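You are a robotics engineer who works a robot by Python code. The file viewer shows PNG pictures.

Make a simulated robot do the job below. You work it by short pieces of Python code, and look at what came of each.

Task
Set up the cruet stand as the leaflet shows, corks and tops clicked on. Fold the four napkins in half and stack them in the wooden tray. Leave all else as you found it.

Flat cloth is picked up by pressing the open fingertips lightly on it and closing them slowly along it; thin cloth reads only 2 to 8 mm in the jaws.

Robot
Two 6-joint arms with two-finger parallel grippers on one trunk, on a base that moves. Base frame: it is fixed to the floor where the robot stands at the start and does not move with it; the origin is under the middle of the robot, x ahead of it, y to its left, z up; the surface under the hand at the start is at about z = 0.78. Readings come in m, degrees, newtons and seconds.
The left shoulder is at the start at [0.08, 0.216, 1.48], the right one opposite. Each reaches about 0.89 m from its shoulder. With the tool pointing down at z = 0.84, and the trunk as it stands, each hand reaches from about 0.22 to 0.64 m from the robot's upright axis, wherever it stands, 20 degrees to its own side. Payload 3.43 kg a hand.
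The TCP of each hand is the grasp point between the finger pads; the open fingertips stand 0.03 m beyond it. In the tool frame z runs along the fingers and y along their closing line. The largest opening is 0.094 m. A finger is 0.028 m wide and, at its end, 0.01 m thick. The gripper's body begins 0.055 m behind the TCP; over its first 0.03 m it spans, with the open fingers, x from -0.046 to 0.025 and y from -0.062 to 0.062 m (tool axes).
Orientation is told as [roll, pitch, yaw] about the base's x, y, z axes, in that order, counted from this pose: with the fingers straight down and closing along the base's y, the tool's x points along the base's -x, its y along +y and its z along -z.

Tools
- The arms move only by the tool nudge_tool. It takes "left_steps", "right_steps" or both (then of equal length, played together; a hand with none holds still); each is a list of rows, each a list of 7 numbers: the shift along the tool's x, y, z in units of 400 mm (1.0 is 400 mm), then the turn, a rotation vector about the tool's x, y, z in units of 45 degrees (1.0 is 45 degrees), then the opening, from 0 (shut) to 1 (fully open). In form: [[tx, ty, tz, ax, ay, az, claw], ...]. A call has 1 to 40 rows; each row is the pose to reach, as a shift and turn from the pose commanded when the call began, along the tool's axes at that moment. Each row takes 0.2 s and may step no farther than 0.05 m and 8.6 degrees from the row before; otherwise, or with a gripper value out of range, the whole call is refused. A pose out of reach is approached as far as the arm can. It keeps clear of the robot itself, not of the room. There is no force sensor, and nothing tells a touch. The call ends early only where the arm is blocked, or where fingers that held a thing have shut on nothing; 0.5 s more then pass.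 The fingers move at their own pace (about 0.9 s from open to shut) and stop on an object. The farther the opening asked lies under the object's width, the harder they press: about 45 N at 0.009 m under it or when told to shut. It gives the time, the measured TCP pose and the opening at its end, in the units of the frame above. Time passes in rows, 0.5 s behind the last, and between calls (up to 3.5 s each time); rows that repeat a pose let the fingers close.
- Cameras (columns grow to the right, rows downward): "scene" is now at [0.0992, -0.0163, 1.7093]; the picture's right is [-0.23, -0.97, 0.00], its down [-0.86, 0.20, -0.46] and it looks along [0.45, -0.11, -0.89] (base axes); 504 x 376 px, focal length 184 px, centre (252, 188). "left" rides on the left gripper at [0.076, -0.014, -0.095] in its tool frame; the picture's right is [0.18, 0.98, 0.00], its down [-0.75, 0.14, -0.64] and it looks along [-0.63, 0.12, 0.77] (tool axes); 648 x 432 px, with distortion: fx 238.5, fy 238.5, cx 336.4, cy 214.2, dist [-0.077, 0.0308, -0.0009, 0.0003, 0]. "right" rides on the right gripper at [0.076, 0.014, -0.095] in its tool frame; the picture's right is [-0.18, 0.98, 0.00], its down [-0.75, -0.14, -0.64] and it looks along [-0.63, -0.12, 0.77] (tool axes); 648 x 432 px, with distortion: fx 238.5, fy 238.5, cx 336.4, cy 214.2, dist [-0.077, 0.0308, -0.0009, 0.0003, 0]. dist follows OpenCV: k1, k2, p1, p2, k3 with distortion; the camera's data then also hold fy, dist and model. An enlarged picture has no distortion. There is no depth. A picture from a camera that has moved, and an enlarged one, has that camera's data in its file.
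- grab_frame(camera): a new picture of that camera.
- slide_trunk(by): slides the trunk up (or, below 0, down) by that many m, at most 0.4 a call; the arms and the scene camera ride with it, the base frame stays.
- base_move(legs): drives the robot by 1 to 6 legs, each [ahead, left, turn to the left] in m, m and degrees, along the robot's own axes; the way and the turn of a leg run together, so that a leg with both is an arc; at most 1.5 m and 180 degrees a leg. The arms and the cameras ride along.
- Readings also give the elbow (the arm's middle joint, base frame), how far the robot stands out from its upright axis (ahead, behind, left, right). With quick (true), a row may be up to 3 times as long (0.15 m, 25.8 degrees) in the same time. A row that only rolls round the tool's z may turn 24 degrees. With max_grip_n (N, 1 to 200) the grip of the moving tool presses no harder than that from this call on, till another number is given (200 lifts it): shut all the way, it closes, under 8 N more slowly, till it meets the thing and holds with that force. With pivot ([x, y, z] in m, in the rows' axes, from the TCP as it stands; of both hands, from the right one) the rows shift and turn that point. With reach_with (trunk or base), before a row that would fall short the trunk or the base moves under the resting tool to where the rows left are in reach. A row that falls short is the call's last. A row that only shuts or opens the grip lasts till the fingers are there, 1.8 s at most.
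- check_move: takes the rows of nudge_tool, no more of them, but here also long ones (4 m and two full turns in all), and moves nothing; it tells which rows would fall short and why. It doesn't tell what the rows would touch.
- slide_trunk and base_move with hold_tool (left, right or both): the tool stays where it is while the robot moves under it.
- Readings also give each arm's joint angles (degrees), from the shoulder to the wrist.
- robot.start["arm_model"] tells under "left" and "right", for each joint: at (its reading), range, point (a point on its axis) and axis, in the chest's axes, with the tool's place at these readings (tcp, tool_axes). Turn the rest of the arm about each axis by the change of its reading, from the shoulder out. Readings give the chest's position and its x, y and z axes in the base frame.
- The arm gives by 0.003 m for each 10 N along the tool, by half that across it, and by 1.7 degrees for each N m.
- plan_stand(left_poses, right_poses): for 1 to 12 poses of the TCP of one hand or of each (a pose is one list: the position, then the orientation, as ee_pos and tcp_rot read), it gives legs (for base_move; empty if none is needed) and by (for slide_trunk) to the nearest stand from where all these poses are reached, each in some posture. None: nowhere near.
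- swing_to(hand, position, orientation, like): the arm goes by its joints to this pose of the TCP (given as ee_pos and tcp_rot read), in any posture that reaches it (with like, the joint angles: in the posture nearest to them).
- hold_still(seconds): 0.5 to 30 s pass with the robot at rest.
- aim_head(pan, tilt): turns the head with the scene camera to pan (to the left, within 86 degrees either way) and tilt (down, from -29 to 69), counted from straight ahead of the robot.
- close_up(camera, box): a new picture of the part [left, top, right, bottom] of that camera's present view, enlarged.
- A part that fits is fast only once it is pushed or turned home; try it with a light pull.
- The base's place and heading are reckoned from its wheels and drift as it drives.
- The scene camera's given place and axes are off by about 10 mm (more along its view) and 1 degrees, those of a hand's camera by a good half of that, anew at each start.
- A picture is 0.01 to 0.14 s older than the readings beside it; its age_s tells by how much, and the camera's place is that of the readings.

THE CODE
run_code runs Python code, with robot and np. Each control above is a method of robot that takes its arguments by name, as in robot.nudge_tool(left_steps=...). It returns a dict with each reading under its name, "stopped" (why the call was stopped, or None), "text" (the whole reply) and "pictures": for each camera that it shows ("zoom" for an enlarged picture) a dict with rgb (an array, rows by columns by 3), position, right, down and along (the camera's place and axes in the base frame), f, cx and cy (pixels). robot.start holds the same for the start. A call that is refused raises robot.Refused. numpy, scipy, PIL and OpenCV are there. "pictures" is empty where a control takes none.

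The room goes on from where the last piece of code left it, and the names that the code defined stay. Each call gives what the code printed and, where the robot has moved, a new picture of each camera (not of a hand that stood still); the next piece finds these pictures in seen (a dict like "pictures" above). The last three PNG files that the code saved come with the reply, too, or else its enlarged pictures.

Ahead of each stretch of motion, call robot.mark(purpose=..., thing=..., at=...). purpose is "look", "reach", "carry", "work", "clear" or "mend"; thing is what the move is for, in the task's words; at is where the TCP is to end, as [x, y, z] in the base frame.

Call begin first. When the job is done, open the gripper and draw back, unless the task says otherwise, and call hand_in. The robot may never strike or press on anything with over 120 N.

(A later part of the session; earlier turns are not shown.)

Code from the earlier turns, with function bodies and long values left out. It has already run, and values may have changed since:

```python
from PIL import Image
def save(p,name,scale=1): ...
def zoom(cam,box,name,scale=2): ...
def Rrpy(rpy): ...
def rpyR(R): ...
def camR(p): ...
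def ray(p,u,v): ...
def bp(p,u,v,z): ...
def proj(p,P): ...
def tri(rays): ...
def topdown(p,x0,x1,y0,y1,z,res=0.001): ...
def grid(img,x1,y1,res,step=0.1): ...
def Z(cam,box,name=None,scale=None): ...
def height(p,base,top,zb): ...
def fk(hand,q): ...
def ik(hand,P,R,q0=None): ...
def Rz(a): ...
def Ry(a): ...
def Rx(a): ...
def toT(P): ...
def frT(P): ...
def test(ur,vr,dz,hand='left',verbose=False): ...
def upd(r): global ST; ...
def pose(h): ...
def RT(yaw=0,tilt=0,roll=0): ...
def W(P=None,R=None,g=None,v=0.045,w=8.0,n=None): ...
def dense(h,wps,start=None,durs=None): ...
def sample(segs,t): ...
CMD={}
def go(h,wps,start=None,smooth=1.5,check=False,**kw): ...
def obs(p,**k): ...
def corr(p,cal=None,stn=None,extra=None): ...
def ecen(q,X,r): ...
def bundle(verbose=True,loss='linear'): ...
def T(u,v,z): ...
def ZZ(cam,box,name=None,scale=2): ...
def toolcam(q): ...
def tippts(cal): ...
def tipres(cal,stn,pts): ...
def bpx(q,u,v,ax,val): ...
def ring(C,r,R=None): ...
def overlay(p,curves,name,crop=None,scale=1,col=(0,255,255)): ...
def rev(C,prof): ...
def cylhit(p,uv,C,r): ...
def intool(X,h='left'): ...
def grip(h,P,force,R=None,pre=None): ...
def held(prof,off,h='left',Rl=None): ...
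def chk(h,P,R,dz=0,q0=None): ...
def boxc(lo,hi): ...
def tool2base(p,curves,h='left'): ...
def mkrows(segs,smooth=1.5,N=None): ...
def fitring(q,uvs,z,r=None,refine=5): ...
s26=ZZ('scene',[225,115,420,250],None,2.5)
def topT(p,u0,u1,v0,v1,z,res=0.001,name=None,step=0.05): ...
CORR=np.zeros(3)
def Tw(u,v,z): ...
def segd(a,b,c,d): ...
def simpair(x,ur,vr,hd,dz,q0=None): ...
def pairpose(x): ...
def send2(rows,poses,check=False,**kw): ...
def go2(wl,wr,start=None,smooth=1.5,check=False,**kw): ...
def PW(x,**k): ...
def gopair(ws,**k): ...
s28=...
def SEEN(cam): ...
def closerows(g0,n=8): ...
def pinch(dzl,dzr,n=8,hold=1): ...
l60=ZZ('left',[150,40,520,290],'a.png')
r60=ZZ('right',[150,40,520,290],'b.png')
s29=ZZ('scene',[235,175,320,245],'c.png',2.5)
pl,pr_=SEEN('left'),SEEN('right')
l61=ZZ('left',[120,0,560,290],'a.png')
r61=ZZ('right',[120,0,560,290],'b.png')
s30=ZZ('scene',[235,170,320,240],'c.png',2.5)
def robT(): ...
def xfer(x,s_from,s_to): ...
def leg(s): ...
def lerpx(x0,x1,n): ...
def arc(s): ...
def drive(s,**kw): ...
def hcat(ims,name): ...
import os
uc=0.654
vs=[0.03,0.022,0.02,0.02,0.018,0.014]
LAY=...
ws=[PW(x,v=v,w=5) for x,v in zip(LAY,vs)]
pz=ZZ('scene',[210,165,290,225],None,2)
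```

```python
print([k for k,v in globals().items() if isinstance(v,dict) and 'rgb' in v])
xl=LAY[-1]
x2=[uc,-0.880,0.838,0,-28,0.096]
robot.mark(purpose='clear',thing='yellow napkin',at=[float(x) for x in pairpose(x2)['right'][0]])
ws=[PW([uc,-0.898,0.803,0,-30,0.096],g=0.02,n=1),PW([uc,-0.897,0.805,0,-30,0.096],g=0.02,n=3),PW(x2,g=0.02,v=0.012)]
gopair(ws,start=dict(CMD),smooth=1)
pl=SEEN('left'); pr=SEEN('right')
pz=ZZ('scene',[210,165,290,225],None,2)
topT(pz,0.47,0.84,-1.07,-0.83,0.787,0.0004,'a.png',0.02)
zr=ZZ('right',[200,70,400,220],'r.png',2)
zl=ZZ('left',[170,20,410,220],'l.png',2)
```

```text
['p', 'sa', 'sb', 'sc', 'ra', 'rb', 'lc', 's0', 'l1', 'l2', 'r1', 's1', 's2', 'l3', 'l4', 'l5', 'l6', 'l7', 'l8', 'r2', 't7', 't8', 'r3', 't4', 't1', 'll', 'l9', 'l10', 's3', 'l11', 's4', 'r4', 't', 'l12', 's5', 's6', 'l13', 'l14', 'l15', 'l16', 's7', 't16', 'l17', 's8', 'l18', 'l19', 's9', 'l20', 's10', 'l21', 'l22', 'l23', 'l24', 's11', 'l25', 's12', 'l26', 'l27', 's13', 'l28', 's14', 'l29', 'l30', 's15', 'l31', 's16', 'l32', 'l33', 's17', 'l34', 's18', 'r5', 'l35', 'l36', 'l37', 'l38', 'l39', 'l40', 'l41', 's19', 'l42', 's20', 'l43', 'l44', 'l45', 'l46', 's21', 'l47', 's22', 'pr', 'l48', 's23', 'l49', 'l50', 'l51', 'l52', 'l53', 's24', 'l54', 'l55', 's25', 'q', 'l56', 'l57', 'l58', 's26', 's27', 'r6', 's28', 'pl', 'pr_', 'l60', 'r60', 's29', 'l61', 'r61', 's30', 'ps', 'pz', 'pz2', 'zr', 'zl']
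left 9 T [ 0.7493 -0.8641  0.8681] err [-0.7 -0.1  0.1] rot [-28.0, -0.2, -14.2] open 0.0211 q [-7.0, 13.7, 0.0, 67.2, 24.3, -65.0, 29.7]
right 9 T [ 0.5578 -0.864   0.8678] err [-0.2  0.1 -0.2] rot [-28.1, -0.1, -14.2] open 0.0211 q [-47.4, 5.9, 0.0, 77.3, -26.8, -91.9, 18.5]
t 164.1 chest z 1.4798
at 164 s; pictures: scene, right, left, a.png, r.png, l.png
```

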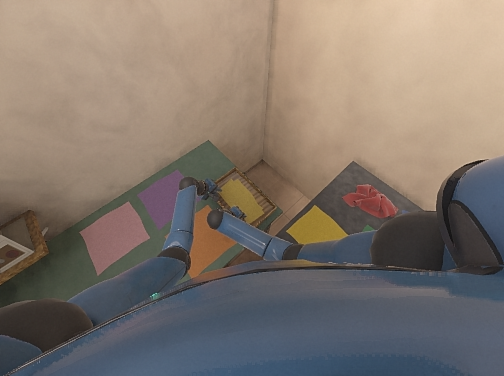

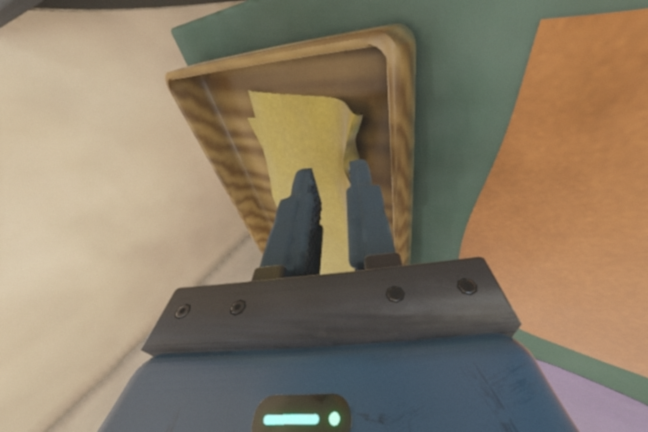

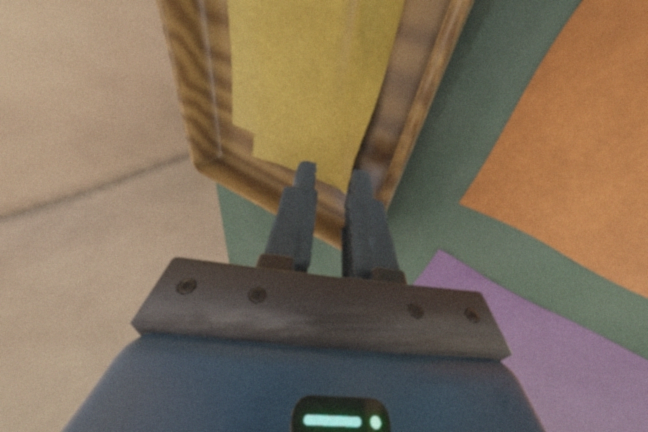

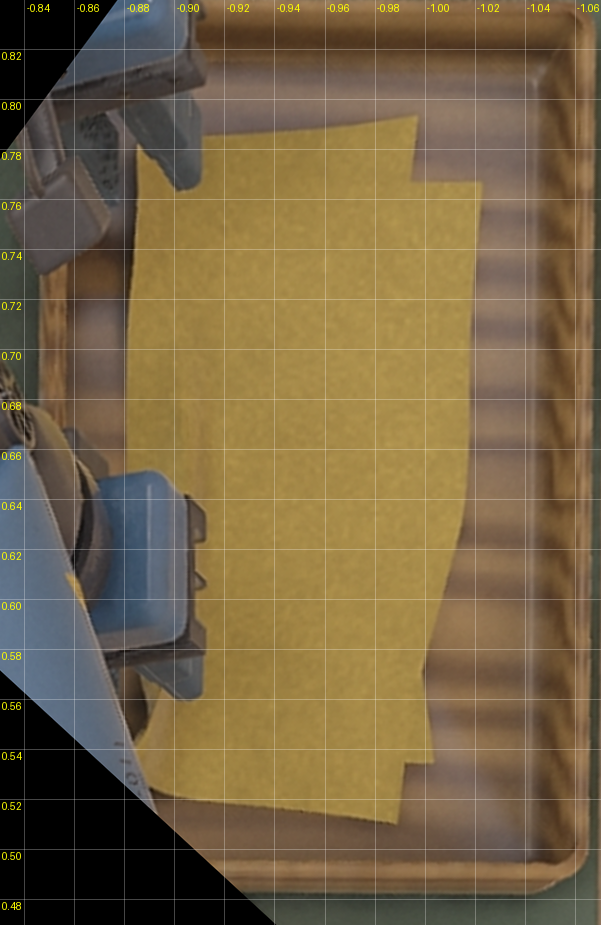

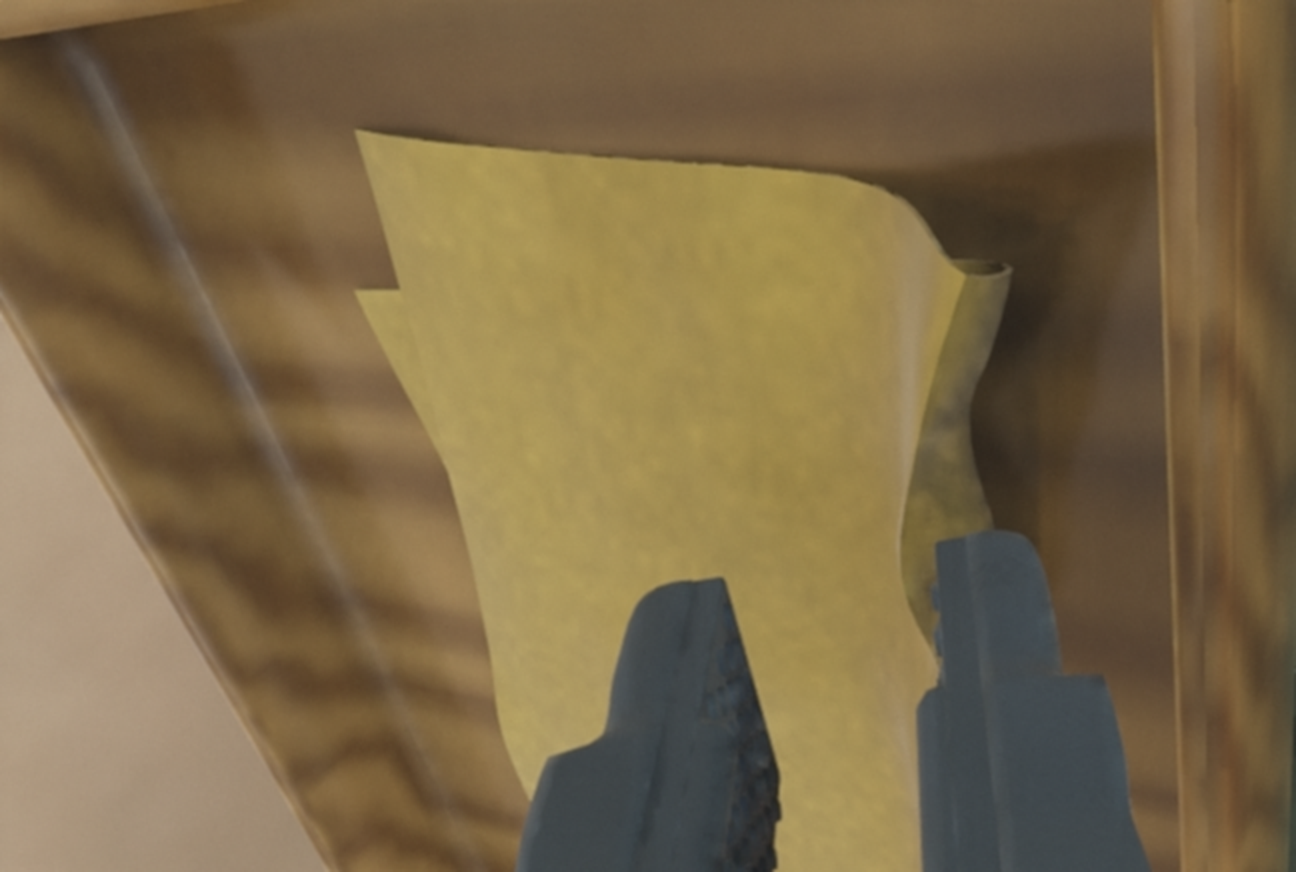

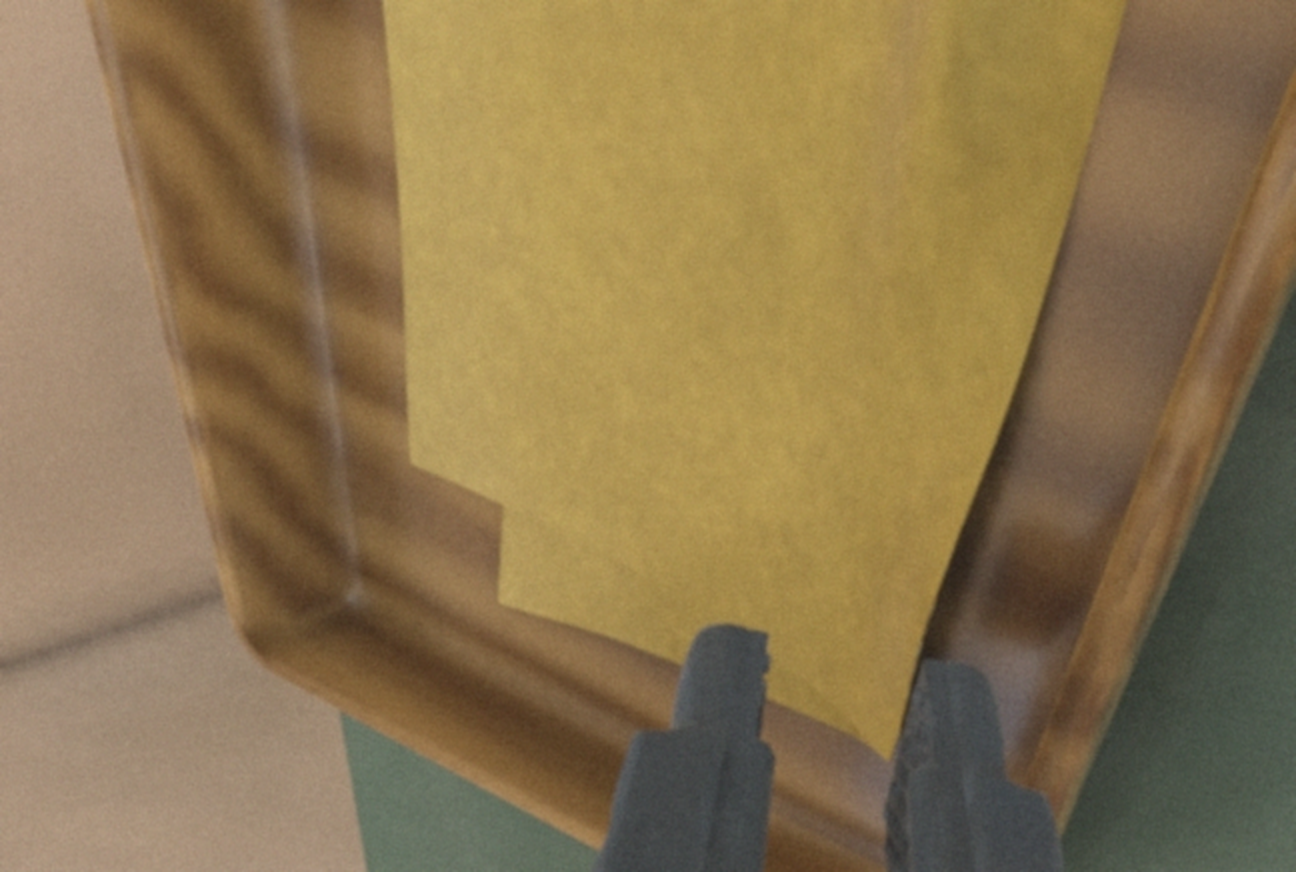

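```python
for n in ['s26','s27','r6','s28','pr_','l60','r60','s29','l61','r61','s30']:
    p=globals()[n]; st=p.get('st',{}); print(n,p['rgb'].shape,p['cam'],st.get('clock'),st.get('left_opening'),st.get('right_opening'),st.get('left_ee_pos'),st.get('right_ee_pos'))
def small(p,w=648): 
    im=Image.fromarray(np.asarray(p['rgb']).astype(np.uint8)); return im.resize((w,int(im.height*w/im.width)),Image.LANCZOS)
hcat([small(l60,760),small(r60,760)],'l.png'); hcat([small(l61,760),small(r61,760)],'r.png'); hcat([small(s28,500),small(s29,500),small(s30,500)],'a.png')
```

```text
s26 (940, 1260, 3) scene 128.7 0.046 0.094 [0.5426, -0.1374, 0.9916] [0.5313, -0.4903, 1.0042]
s27 (940, 1260, 3) scene 128.7 0.046 0.094 [0.5426, -0.1374, 0.9916] [0.5313, -0.4903, 1.0042]
r6 (872, 1296, 3) right 128.7 0.046 0.094 [0.5426, -0.1374, 0.9916] [0.5313, -0.4903, 1.0042]
s28 (940, 1260, 3) scene 132.5 0.0608 0.0601 [0.5519, -0.404, 0.8172] [0.5026, -0.5881, 0.818]
pr_ (432, 648, 3) right 142.6 0.002 0.0023 [0.5472, -0.4043, 0.8118] [0.5022, -0.5877, 0.8111]
l60 (872, 1296, 3) left 142.6 0.002 0.0023 [0.5472, -0.4043, 0.8118] [0.5022, -0.5877, 0.8111]
r60 (872, 1296, 3) right 142.6 0.002 0.0023 [0.5472, -0.4043, 0.8118] [0.5022, -0.5877, 0.8111]
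s29 (940, 1260, 3) scene 142.6 0.002 0.0023 [0.5472, -0.4043, 0.8118] [0.5022, -0.5877, 0.8111]
l61 (872, 1296, 3) left 144.8 0.002 0.002 [0.5476, -0.4043, 0.9699] [0.503, -0.5883, 0.9691]
r61 (872, 1296, 3) right 144.8 0.002 0.002 [0.5476, -0.4043, 0.9699] [0.503, -0.5883, 0.9691]
s30 (940, 1260, 3) scene 144.8 0.002 0.002 [0.5476, -0.4043, 0.9699] [0.503, -0.5883, 0.9691]
at 164 s; pictures: l.png, r.png, a.png
```

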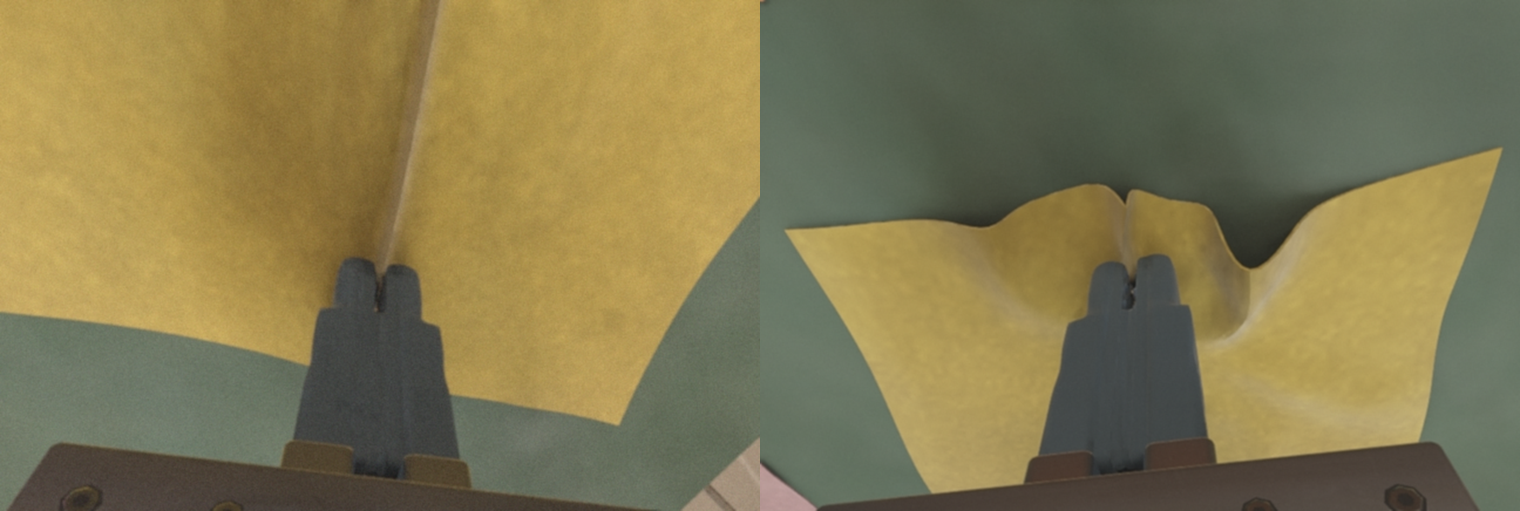

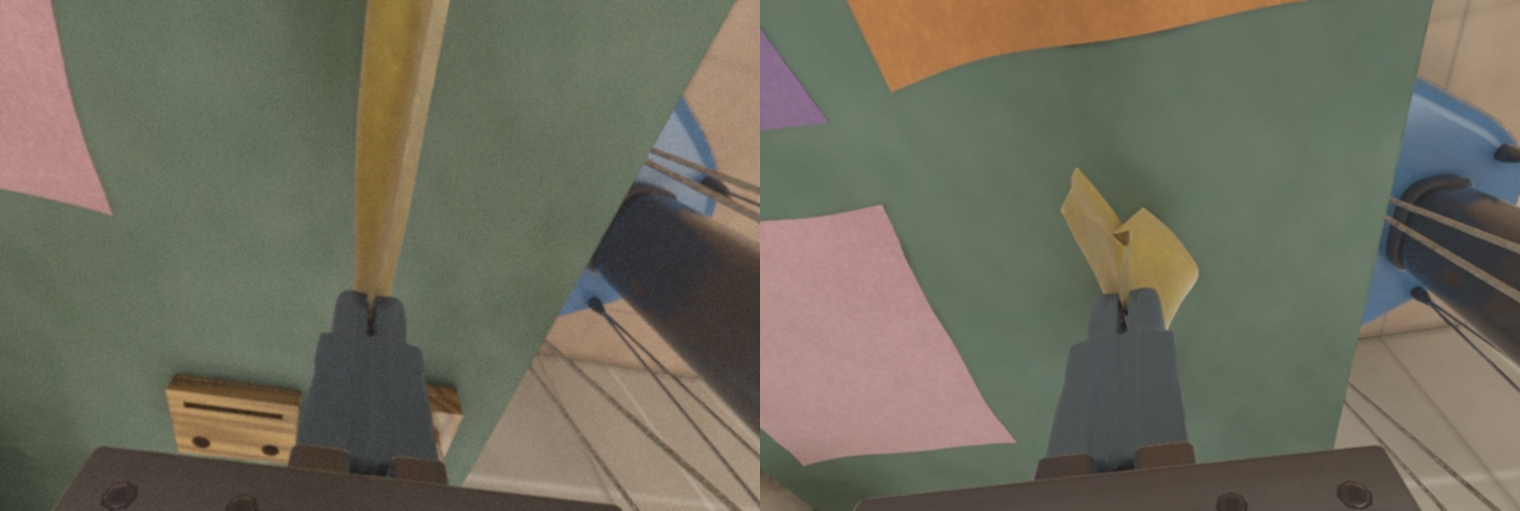

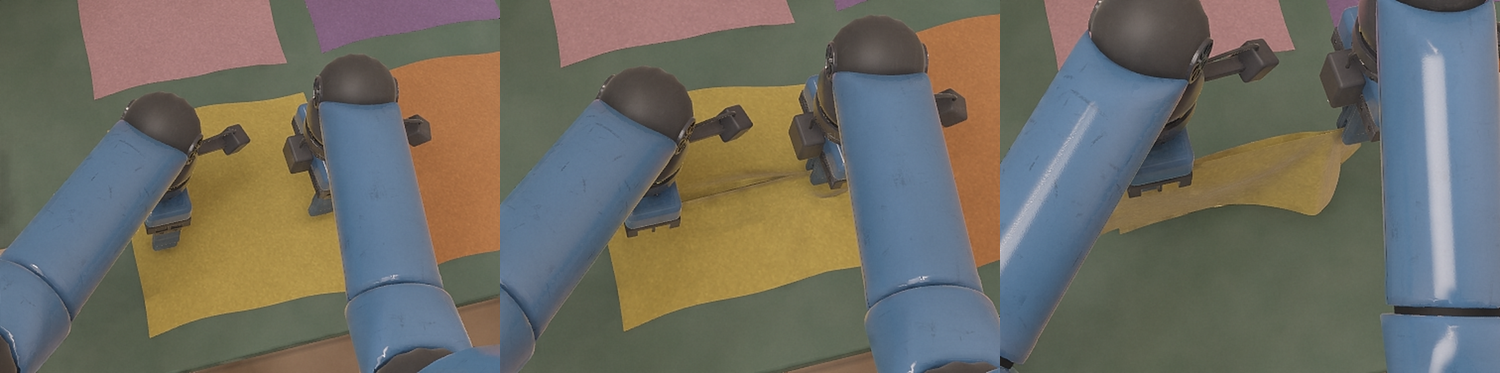

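```python
ims=[]
for p in (s26,s28,s29):
    topT(p,0.46,0.80,-0.52,-0.18,0.779,0.0007,'t.png',0.02); ims.append(Image.open('t.png').copy())
hcat(ims,'a.png'); ims=[]
for p in (l60,r60,pr_):
    topT(p,0.46,0.80,-0.52,-0.18,0.779,0.0007,'t.png',0.02); ims.append(Image.open('t.png').copy())
hcat(ims,'b.png'); os.remove('t.png')
Image.fromarray(r60['rgb']).save('r.png')
```

```text
at 164 s; pictures: a.png, b.png, r.png
```

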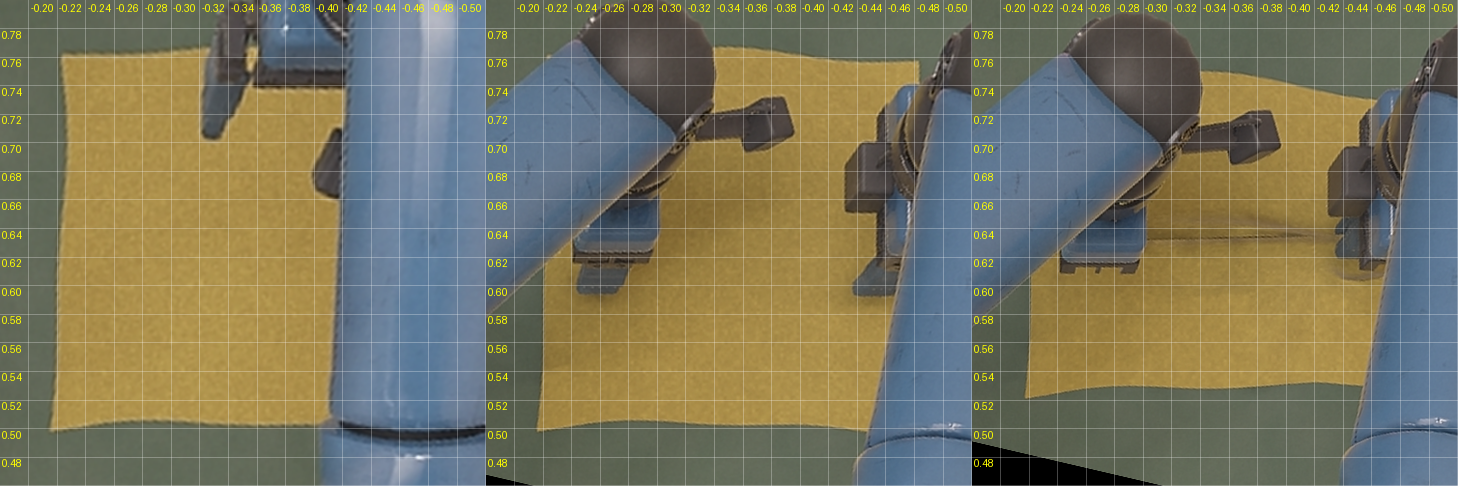

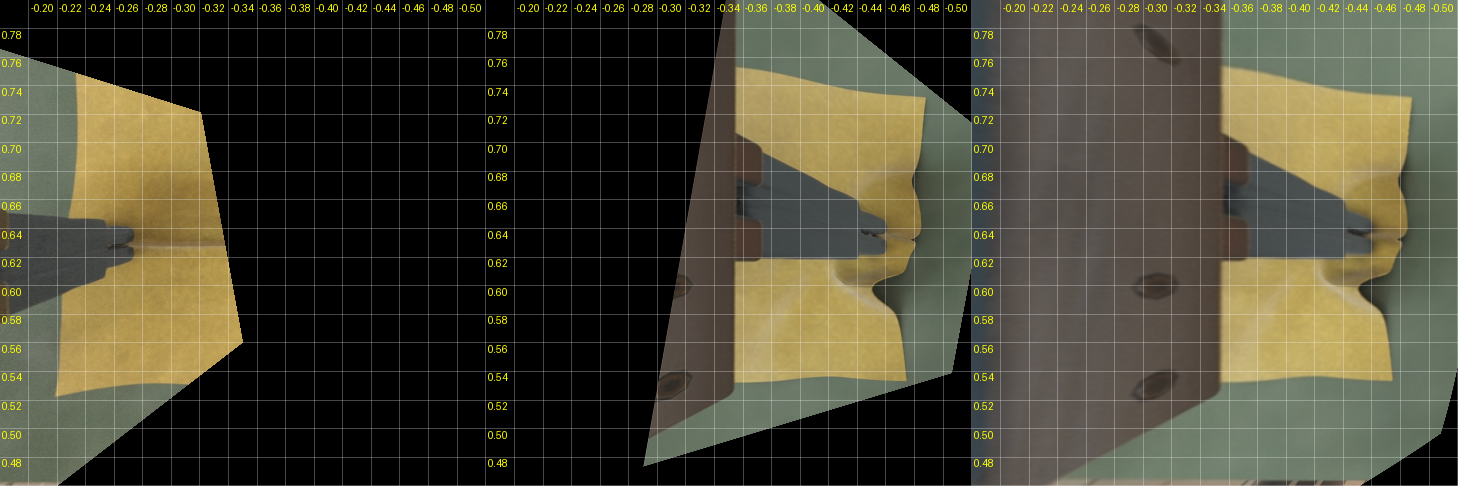

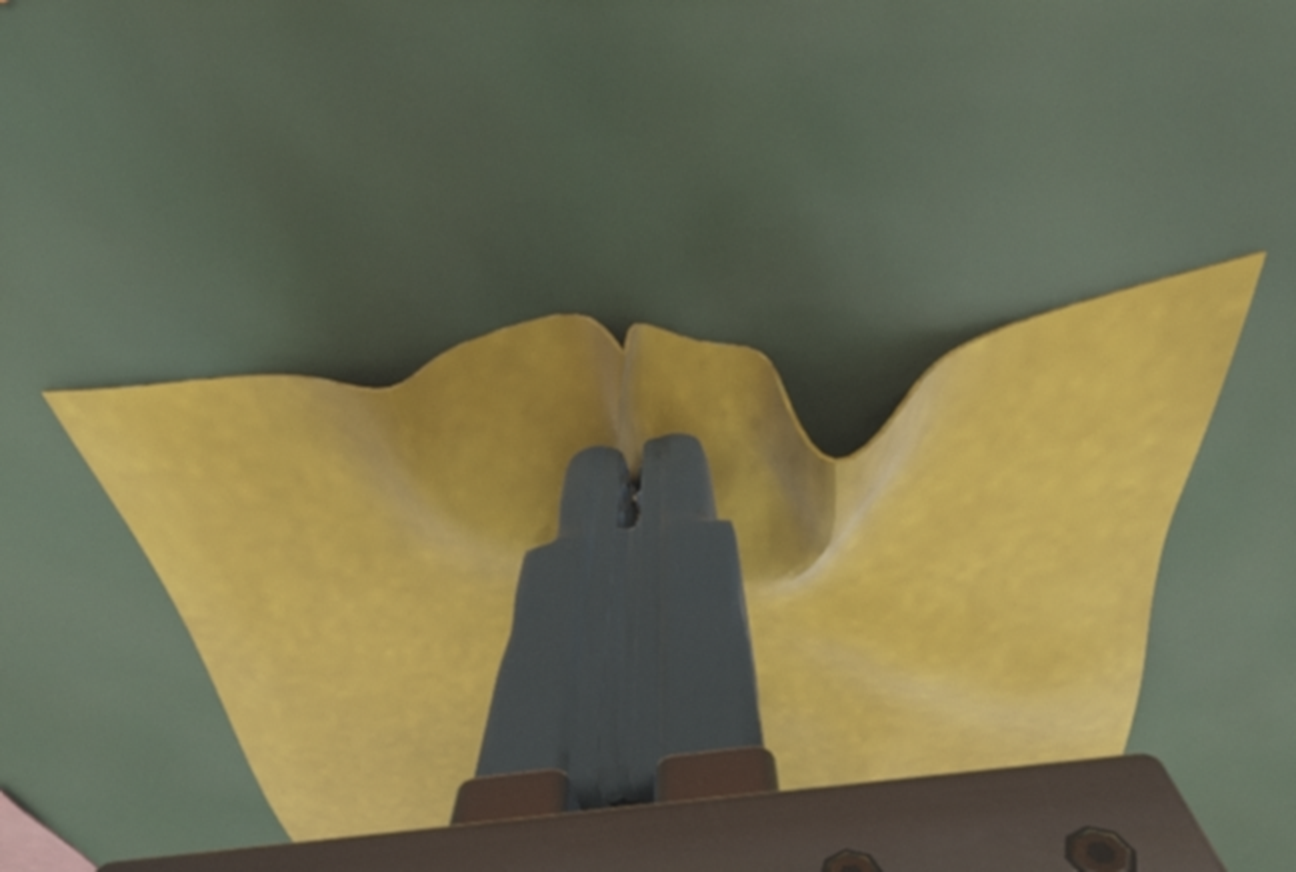

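```python
Image.fromarray(pz['rgb']).save('a.png')
def tg(pts):
    A=np.zeros((3,3)); b=np.zeros(3); rs=[]
    for p,uv in pts:
        o,d=ray(corr(p),*uv); d=d/np.linalg.norm(d); M=np.eye(3)-np.outer(d,d); A+=M; b+=M@o; rs.append((o,M))
    X=np.linalg.solve(A,b); return np.round(toT(X),4),[round(float(np.linalg.norm(M@(X-o)))*1000,1) for o,M in rs]
def rect2px(p,x,y,u1,v1,z,res): return proj(corr(p),T(u1-y*res,v1-x*res,z))[0]
sc=lambda x,y: (pz,rect2px(pz,x,y,0.84,-0.83,0.787,0.0004))
print(tg([sc(398,824),(zr,(356,130))]),tg([sc(434,763),(zr,(355,290))]))
print(tg([sc(482,183),(zl,(410,463))]),tg([sc(417,115),(zl,(499,602))]))
for x in ([0.645,-0.975,0.80,-6.3,0,0.091],[0.645,-0.975,0.786,-6.3,-8,0.091],[0.666,-0.969,0.786,2.4,0,0.091]): print(x,simpair(x,*robT(),0))
```

```text
(array([ 0.5113, -0.9896,  0.7856]), [0.5, 0.5]) (array([ 0.5353, -1.0037,  0.7868]), [0.4, 0.4])
(array([ 0.7678, -1.0233,  0.7856]), [0.3, 0.3]) (array([ 0.7943, -0.9971,  0.786 ]), [0.2, 0.2])
[0.645, -0.975, 0.8, -6.3, 0, 0.091] ({'left': ([-25, 46, 0, 12, 0, -52, 49], 34.7, np.float64(10.5)), 'right': ([-18, 5, 0, 77, 0, -82, -6], 0.0, np.float64(33.4))}, np.float64(0.15), [np.float64(1.25), np.float64(1.12)])
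[0.645, -0.975, 0.786, -6.3, -8, 0.091] ({'left': ([-23, 44, 0, 12, 7, -46, 43], 28.6, np.float64(10.5)), 'right': ([-23, 5, 0, 73, -8, -78, 0], 0.0, np.float64(36.6))}, np.float64(0.148), [np.float64(1.24), np.float64(1.12)])
[0.666, -0.969, 0.786, 2.4, 0, 0.091] ({'left': ([-22, 45, 0, 12, 0, -50, 55], 39.8, np.float64(10.5)), 'right': ([-17, 9, 0, 68, 0, -78, -15], 0.0, np.float64(37.2))}, np.float64(0.157), [np.float64(1.25), np.float64(1.13)])
at 164 s; pictures: a.png
```

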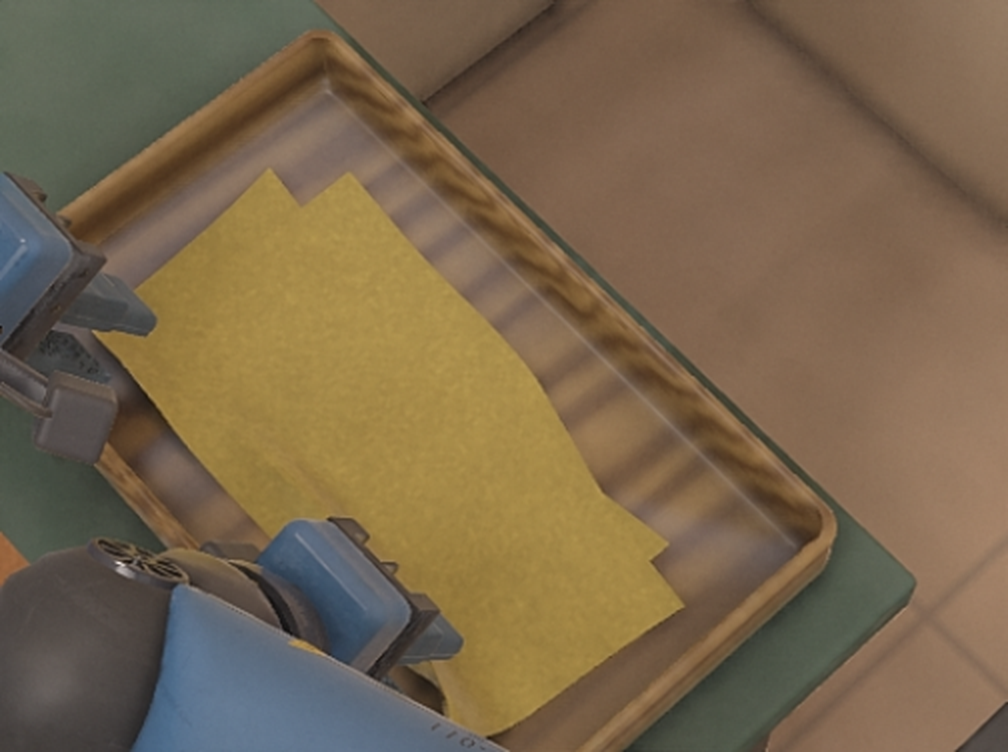

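```python
def lerp2(A0,A1,B0,B1,P,t=1.0):
    A0,A1,B0,B1,P=[np.array(x,float) for x in (A0,A1,B0,B1,P)]
    th=np.arctan2(*(B1-B0)[::-1])-np.arctan2(*(A1-A0)[::-1]); m0=(A0+A1)/2; m1=(B0+B1)/2
    c,s=np.cos(th*t),np.sin(th*t); return m0+(m1-m0)*t+np.array([[c,-s],[s,c]])@(P-m0),np.degrees(th*t)
A0,A1,B0,B1=(0.5113,-0.9896),(0.7678,-1.0233),(0.5353,-1.0037),(0.7943,-0.9971)
C0=np.array([0.645,-0.992]); ph0=-6.5
def xs(t,z): 
    c,th=lerp2(A0,A1,B0,B1,C0,t); return [c[0],c[1],z,ph0+th,-28,0.092]
for x in (xs(0,0.81),xs(0,0.793),xs(0.5,0.793),xs(1,0.793)): print(np.round(x,4),simpair(x,*robT(),0))
gopair([PW(xs(0,0.812),v=0.035),PW(xs(0,0.797),v=0.008)],start=dict(CMD),check=True)
```

```text
[  0.645  -0.992   0.81   -6.5   -28.      0.092] ({'left': ([-18, 42, 0, 12, 33, -40, 19], 4.3, np.float64(10.4)), 'right': ([-32, 6, 0, 72, -28, -83, 13], 0.0, np.float64(31.8))}, np.float64(0.151), [np.float64(1.24), np.float64(1.12)])
[  0.645  -0.992   0.793  -6.5   -28.      0.092] ({'left': ([-18, 41, 0, 12, 33, -37, 18], 14.4, np.float64(10.5)), 'right': ([-32, 7, 0, 67, -28, -80, 15], 0.0, np.float64(34.9))}, np.float64(0.149), [np.float64(1.23), np.float64(1.13)])
[  0.6565  -0.9886   0.793   -2.0277 -28.       0.092 ] ({'left': ([-17, 41, 0, 12, 33, -36, 21], 10.6, np.float64(10.5)), 'right': ([-32, 8, 0, 66, -29, -78, 11], 0.0, np.float64(37.3))}, np.float64(0.154), [np.float64(1.23), np.float64(1.13)])
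[  0.6679  -0.9853   0.793    2.4446 -28.       0.092 ] ({'left': ([-16, 40, 0, 12, 32, -35, 25], 7.0, np.float64(10.5)), 'right': ([-31, 8, 0, 66, -29, -75, 6], 0.0, np.float64(39.8))}, np.float64(0.159), [np.float64(1.23), np.float64(1.13)])
7 left hand would fall short: row 5, 6, 7 (row 5: the arm is stretched; short by 0.007 m and 0.0 degrees; the last pose is in reach with the trunk moved by -0.1 m; with reach_with the robot looks for a place from which the rows are in reach)
at 164 s; pictures: scene
```

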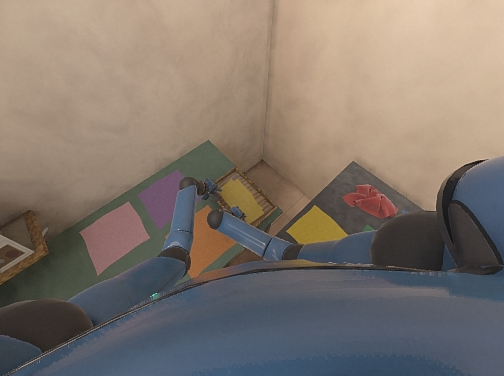

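```python
C0=np.array([0.636,-0.976]); ph0=-2.0
def xs(t,z,ln=-35): 
    c,th=lerp2(A0,A1,B0,B1,C0,t); return [c[0],c[1],z,ph0+th,ln,0.087]
for x in (xs(0,0.81),xs(0,0.795),xs(0.5,0.795),xs(1,0.795)): print(np.round(x,4),simpair(x,*robT(),0))
for dz in (-0.05,-0.08):
  for x in ([0.645,-0.975,0.786,-6.3,0,0.091],[0.666,-0.969,0.786,2.4,0,0.091],[0.631,-0.662,0.777,90,0,0.105],[0.631,-0.662,0.93,90,0,0.105],[0.64,-0.85,0.955,45,-15,0.105],[0.654,-1.09,0.95,0,-29,0.105]): print(dz,np.round(x,4),simpair(x,*robT(),dz))
for x in ([0.631,-0.662,0.777,90,0,0.105],[0.631,-0.662,0.93,90,0,0.105],[0.631,-0.662,0.777,0,0,0.105],[0.631,-0.662,0.93,0,-10,0.105],[0.64,-0.85,0.955,45,-15,0.105],[0.654,-1.09,0.95,0,-29,0.105]): print(0,np.round(x,4),simpair(x,*robT(),0))
```

```text
[  0.636  -0.976   0.81   -2.    -35.      0.087] ({'left': ([-16, 25, 0, 41, 35, -46, 23], 0.0, np.float64(38.9)), 'right': ([-37, 6, 0, 70, -35, -83, 16], 0.0, np.float64(31.9))}, np.float64(0.136), [np.float64(1.17), np.float64(1.12)])
[  0.636  -0.976   0.795  -2.    -35.      0.087] ({'left': ([-16, 28, 0, 32, 39, -42, 19], 0.0, np.float64(30.2)), 'right': ([-37, 7, 0, 65, -35, -80, 18], 0.0, np.float64(34.6))}, np.float64(0.142), [np.float64(1.18), np.float64(1.12)])
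[  0.6463  -0.9733   0.795    2.4723 -35.       0.087 ] ({'left': ([-15, 26, 0, 36, 36, -41, 24], 0.0, np.float64(34.4)), 'right': ([-37, 6, 0, 65, -36, -78, 14], 0.0, np.float64(37.4))}, np.float64(0.144), [np.float64(1.17), np.float64(1.12)])
[  0.6566  -0.9709   0.795    6.9446 -35.       0.087 ] ({'left': ([-14, 24, 0, 40, 34, -40, 30], 0.0, np.float64(37.8)), 'right': ([-36, 6, 0, 66, -36, -75, 10], 0.0, np.float64(40.3))}, np.float64(0.148), [np.float64(1.16), np.float64(1.12)])
-0.05 [ 0.645 -0.975  0.786 -6.3    0.     0.091] ({'left': ([-25, 49, 0, 12, 0, -58, 49], 17.5, np.float64(10.5)), 'right': ([-18, 4, 0, 85, 0, -88, -6], 0.0, np.float64(26.6))}, np.float64(0.151), [np.float64(1.22), np.float64(1.07)])
-0.05 [ 0.666 -0.969  0.786  2.4    0.     0.091] ({'left': ([-22, 49, 0, 12, 0, -58, 55], 15.4, np.float64(10.5)), 'right': ([-17, 7, 0, 80, 0, -88, -15], 0.0, np.float64(27.4))}, np.float64(0.158), [np.float64(1.22), np.float64(1.08)])
-0.05 [ 0.631 -0.662  0.777 90.     0.     0.105] ({'left': ([18, -19, 0, 105, 0, -86, 102], 0.0, np.float64(29.1)), 'right': ([-45, 18, 0, 64, 0, -82, -75], 0.0, np.float64(33.2))}, np.float64(0.21), [np.float64(1.08), np.float64(1.1)])
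-0.05 [ 0.631 -0.662  0.93  90.     0.     0.105] ({'left': ([18, -18, 0, 132, 0, -114, 102], 0.0, np.float64(1.0)), 'right': ([-45, 18, 0, 92, 0, -110, -75], 0.0, np.float64(5.3))}, np.float64(0.21), [np.float64(1.07), np.float64(1.1)])
-0.05 [  0.64   -0.85    0.955  45.    -15.      0.105] ({'left': ([-10, 2, 0, 116, 1, -103, 85], 0.0, np.float64(11.9)), 'right': ([-31, 0, 0, 118, -11, -107, -49], 0.0, np.float64(7.7))}, np.float64(0.209), [np.float64(1.07), np.float64(1.07)])
-0.05 [  0.654  -1.09    0.95    0.    -29.      0.105] ({'left': ([-22, 41, 0, 52, 18, -70, 50], 0.0, np.float64(45.0)), 'right': ([-16, 4, 0, 108, -29, -103, -23], 0.0, np.float64(12.0))}, np.float64(0.167), [np.float64(1.18), np.float64(1.07)])
-0.08 [ 0.645 -0.975  0.786 -6.3    0.     0.091] ({'left': ([-25, 51, 0, 12, 0, -63, 49], 4.4, np.float64(10.5)), 'right': ([-18, 3, 0, 91, 0, -94, -6], 0.0, np.float64(21.1))}, np.float64(0.151), [np.float64(1.2), np.float64(1.04)])
-0.08 [ 0.666 -0.969  0.786  2.4    0.     0.091] ({'left': ([-22, 51, 0, 12, 0, -63, 55], 2.4, np.float64(10.5)), 'right': ([-17, 7, 0, 87, 0, -93, -15], 0.0, np.float64(21.8))}, np.float64(0.159), [np.float64(1.2), np.float64(1.04)])
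-0.08 [ 0.631 -0.662  0.777 90.     0.     0.105] ({'left': ([18, -20, 0, 111, 0, -91, 102], 0.0, np.float64(23.8)), 'right': ([-45, 17, 0, 71, 0, -88, -75], 0.0, np.float64(27.1))}, np.float64(0.21), [np.float64(1.05), np.float64(1.06)])
-0.08 [ 0.631 -0.662  0.93  90.     0.     0.105] ({'left': ([18, -16, 0, 136, 0, -120, 102], 0.0, np.float64(-5.2)), 'right': ([-45, 19, 0, 95, 0, -115, -75], 0.0, np.float64(0.3))}, np.float64(0.21), [np.float64(1.04), np.float64(1.07)])
-0.08 [  0.64   -0.85    0.955  45.    -15.      0.105] ({'left': ([-10, 4, 0, 120, 1, -109, 86], 0.0, np.float64(6.4)), 'right': ([-31, 2, 0, 122, -12, -113, -50], 0.0, np.float64(2.2))}, np.float64(0.209), [np.float64(1.04), np.float64(1.04)])
-0.08 [  0.654  -1.09    0.95    0.    -29.      0.105] ({'left': ([-22, 41, 0, 58, 18, -75, 52], 0.0, np.float64(39.8)), 'right': ([-16, 6, 0, 112, -30, -108, -26], 0.0, np.float64(7.4))}, np.float64(0.167), [np.float64(1.15), np.float64(1.04)])
0 [ 0.631 -0.662  0.777 90.     0.     0.105] ({'left': ([18, -17, 0, 94, 0, -77, 102], 0.0, np.float64(37.8)), 'right': ([-45, 22, 0, 48, 0, -70, -75], 0.0, np.float64(44.9))}, np.float64(0.21), [np.float64(1.12), np.float64(1.16)])
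0 [ 0.631 -0.662  0.93  90.     0.     0.105] ({'left': ([18, -19, 0, 124, 0, -104, 102], 0.0, np.float64(10.6)), 'right': ([-45, 17, 0, 85, 0, -101, -75], 0.0, np.float64(13.8))}, np.float64(0.21), [np.float64(1.13), np.float64(1.14)])
0 [ 0.631 -0.662  0.777  0.     0.     0.105] ({'left': ([6, 4, 0, 73, 0, -77, 25], 0.0, np.float64(37.6)), 'right': ([-63, 11, 0, 64, 0, -75, 33], 0.0, np.float64(39.5))}, np.float64(0.108), [np.float64(1.12), np.float64(1.13)])
0 [  0.631  -0.662   0.93    0.    -10.      0.105] ({'left': ([12, -1, 0, 106, 10, -102, 21], 0.0, np.float64(13.1)), 'right': ([-68, 12, 0, 91, -8, -108, 36], 0.0, np.float64(6.5))}, np.float64(0.071), [np.float64(1.12), np.float64(1.13)])
0 [  0.64   -0.85    0.955  45.    -15.      0.105] ({'left': ([-10, 0, 0, 109, 1, -94, 85], 0.0, np.float64(20.9)), 'right': ([-31, -2, 0, 111, -11, -98, -47], 0.0, np.float64(16.6))}, np.float64(0.209), [np.float64(1.12), np.float64(1.12)])
0 [  0.654  -1.09    0.95    0.    -29.      0.105] ({'left': ([-22, 43, 0, 39, 20, -60, 46], 0.0, np.float64(36.5)), 'right': ([-16, 3, 0, 101, -28, -95, -19], 0.0, np.float64(19.8))}, np.float64(0.17), [np.float64(1.24), np.float64(1.12)])
at 164 s; pictures: none, as the robot has not moved
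```

```python
robot.mark(purpose='mend',thing='yellow napkin',at=[float(x) for x in pairpose(xs(1,0.794))['right'][0]])
gopair([PW([0.645,-0.93,0.83,-1,-32,0.091],v=0.03),PW(xs(0,0.806),v=0.025),PW(xs(0,0.7942),v=0.006)],start=dict(CMD),smooth=1.5)
pl=SEEN('left'); pr=SEEN('right')
pz=ZZ('scene',[210,165,290,225],None,2)
topT(pz,0.47,0.84,-1.07,-0.83,0.786,0.0004,'a.png',0.02)
zr=ZZ('right',[200,70,440,230],'r.png',2)
zl=ZZ('left',[200,70,440,230],'l.png',2)
```

```text
left 8 T [ 0.7231 -0.9598  0.8246] err [-0.5 -0.3  2.5] rot [-34.9, -0.3, -16.2] open 0.0207 q [-16.0, 28.1, 0.0, 33.1, 37.8, -41.8, 19.7]
right 8 T [ 0.5491 -0.9532  0.824 ] err [-0.6  0.2  1.9] rot [-34.9, -0.2, -16.2] open 0.0207 q [-37.2, 6.1, 0.0, 66.2, -34.9, -80.5, 17.7]
t 166.0 chest z 1.4801
at 166 s; pictures: scene, right, left, a.png, r.png, l.png
```

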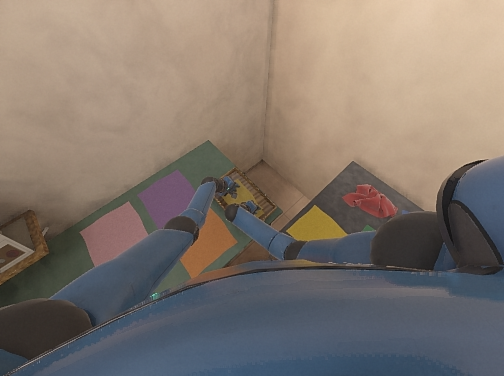

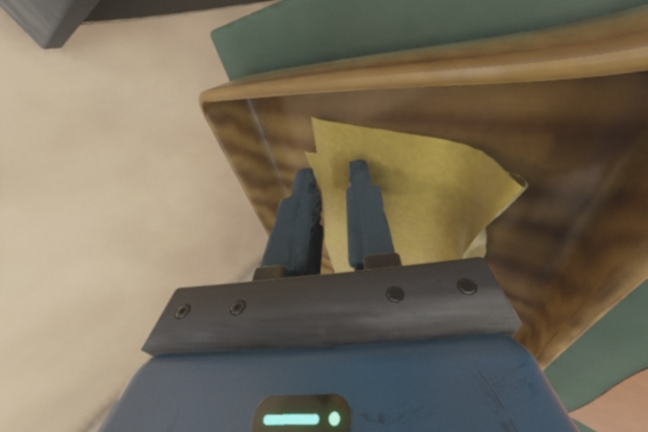

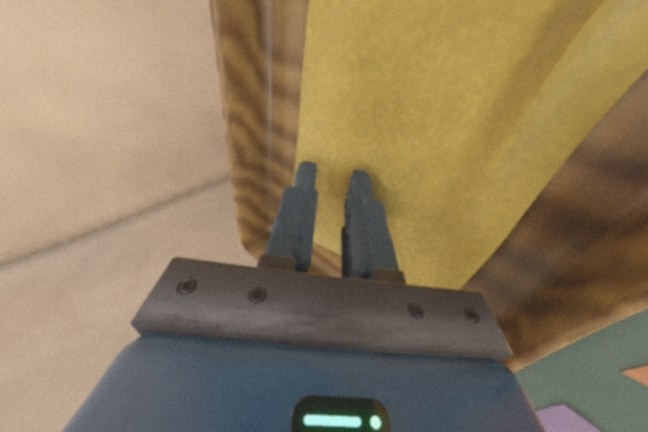

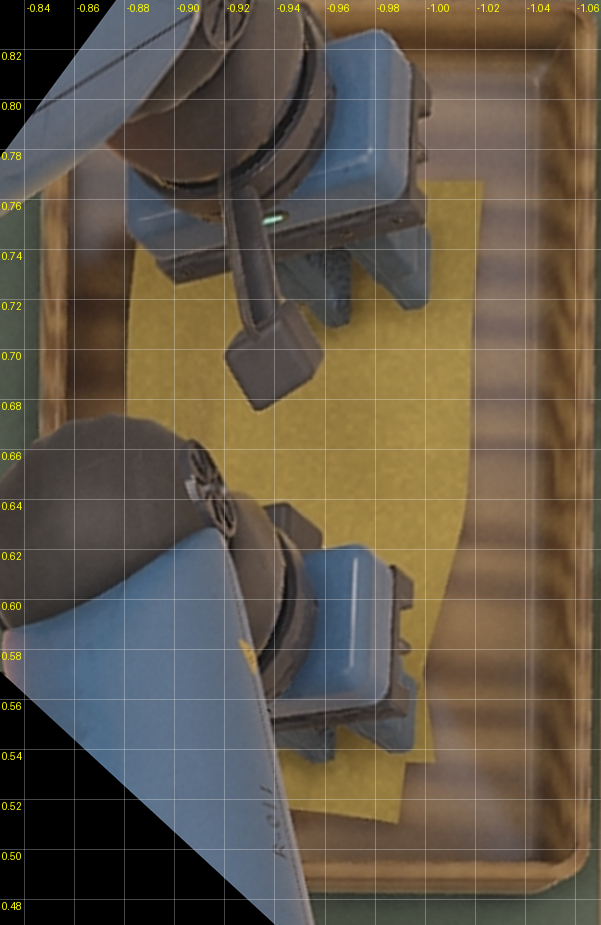

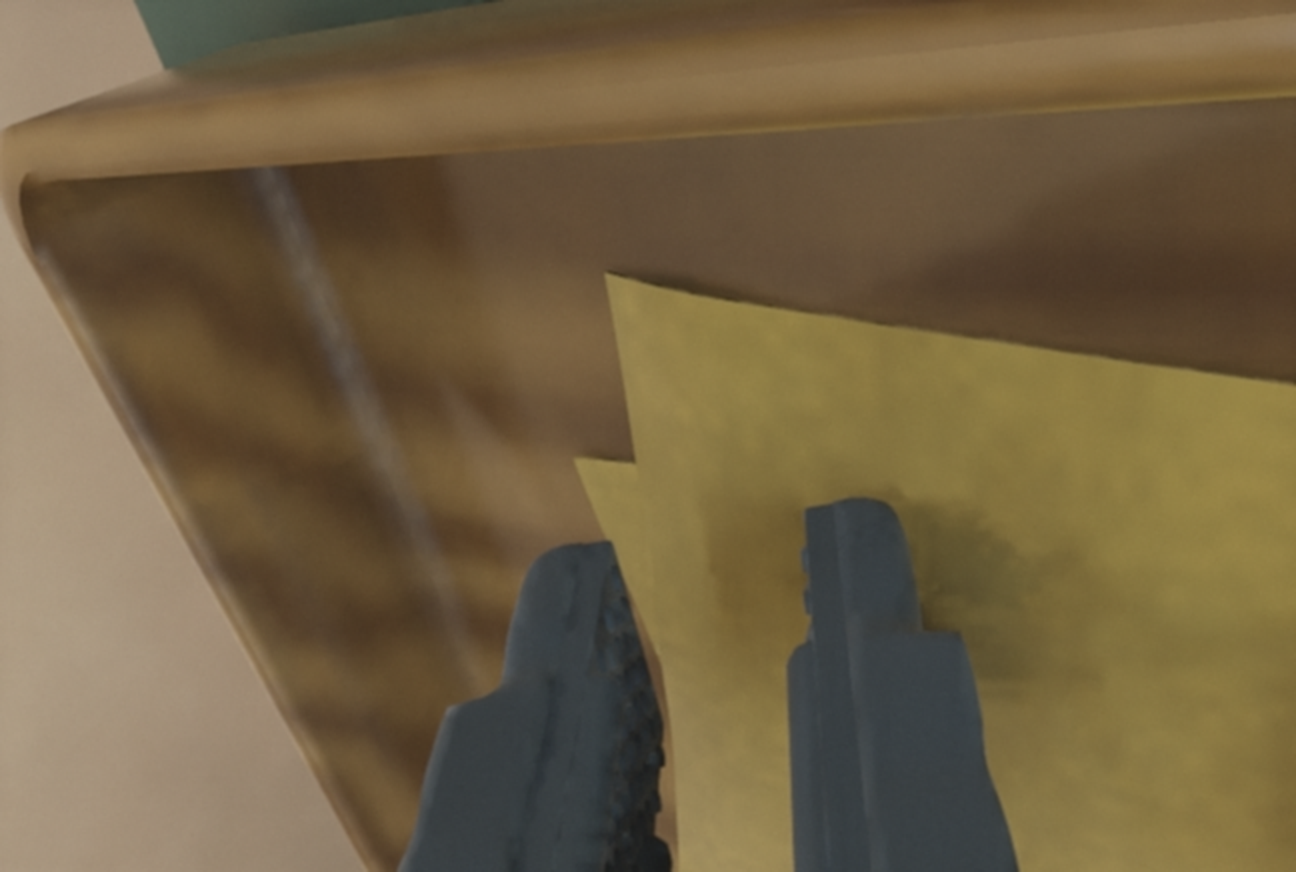

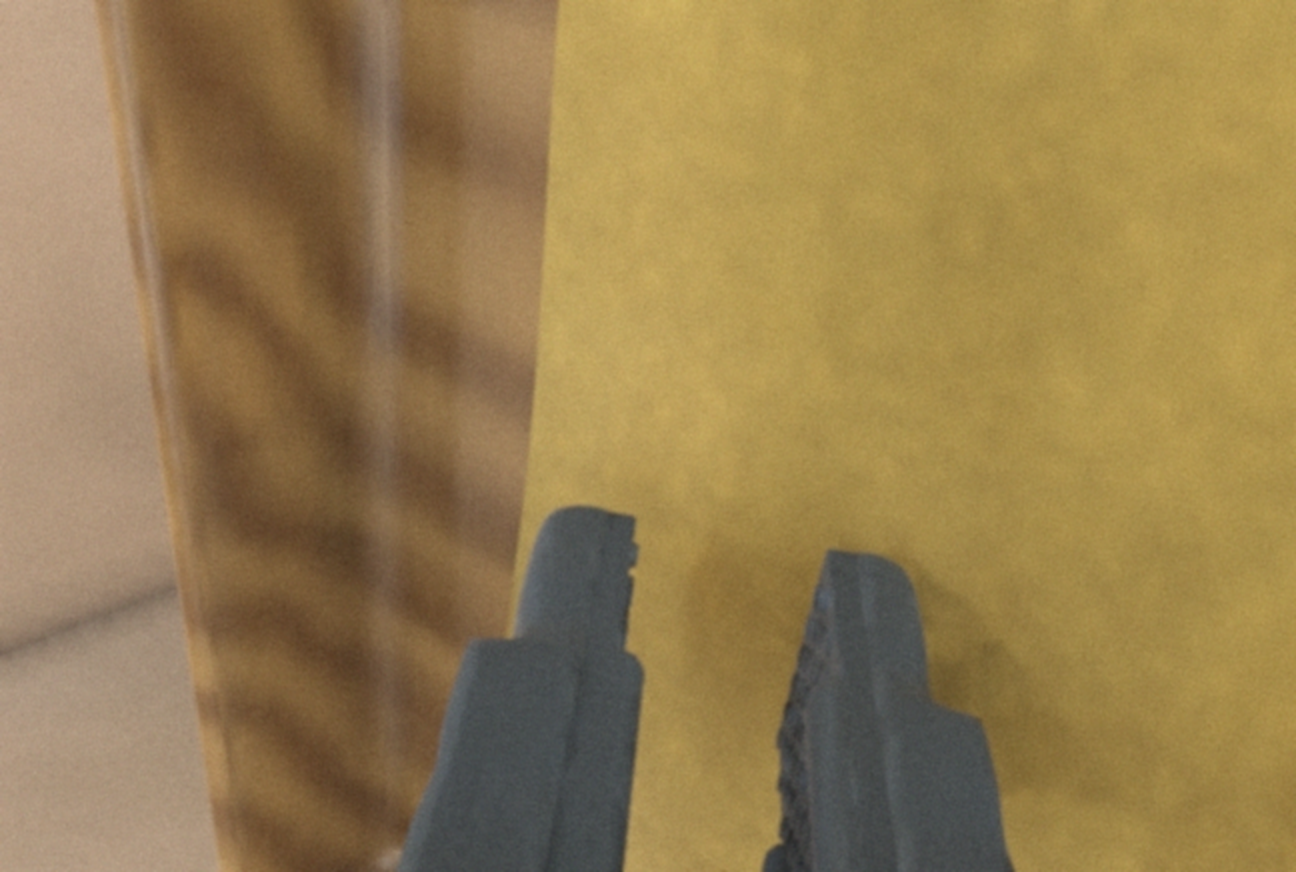

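```python
def PW2(x,dzl=0,dzr=0,**k):
    a,b=PW(x,**k); a['P']=a['P']+[0,0,dzl]; b['P']=b['P']+[0,0,dzr]; return a,b
gopair([PW2(xs(0.05,0.7942),0.0012,0.0006,n=1),PW2(xs(0.5,0.7942),0.0012,0.0006,v=0.004,w=2)],start=dict(CMD),smooth=1)
def look(z=0.786,hands=True):
    global pl,pr,pz,zr,zl
    pl=SEEN('left'); pr=SEEN('right')
    pz=ZZ('scene',[210,165,290,225],None,2)
    topT(pz,0.47,0.84,-1.07,-0.83,z,0.0004,'a.png',0.02)
    if hands:
        zr=ZZ('right',[200,50,520,260],'r.png',2)
        zl=ZZ('left',[200,50,520,260],'l.png',2)
look()
```

```text
left 5 T [ 0.7322 -0.9503  0.8247] err [-0.1 -0.2  1.4] rot [-35.0, 0.3, -11.9] open 0.0207 q [-15.0, 25.9, 0.0, 37.0, 36.1, -41.7, 24.5]
right 5 T [ 0.5578 -0.9573  0.8241] err [-0.7  0.3  1.4] rot [-35.0, 0.0, -11.7] open 0.0211 q [-36.7, 5.9, 0.0, 66.5, -35.8, -77.9, 13.5]
t 167.4 chest z 1.4798
at 167 s; pictures: scene, right, left, a.png, r.png, l.png
```

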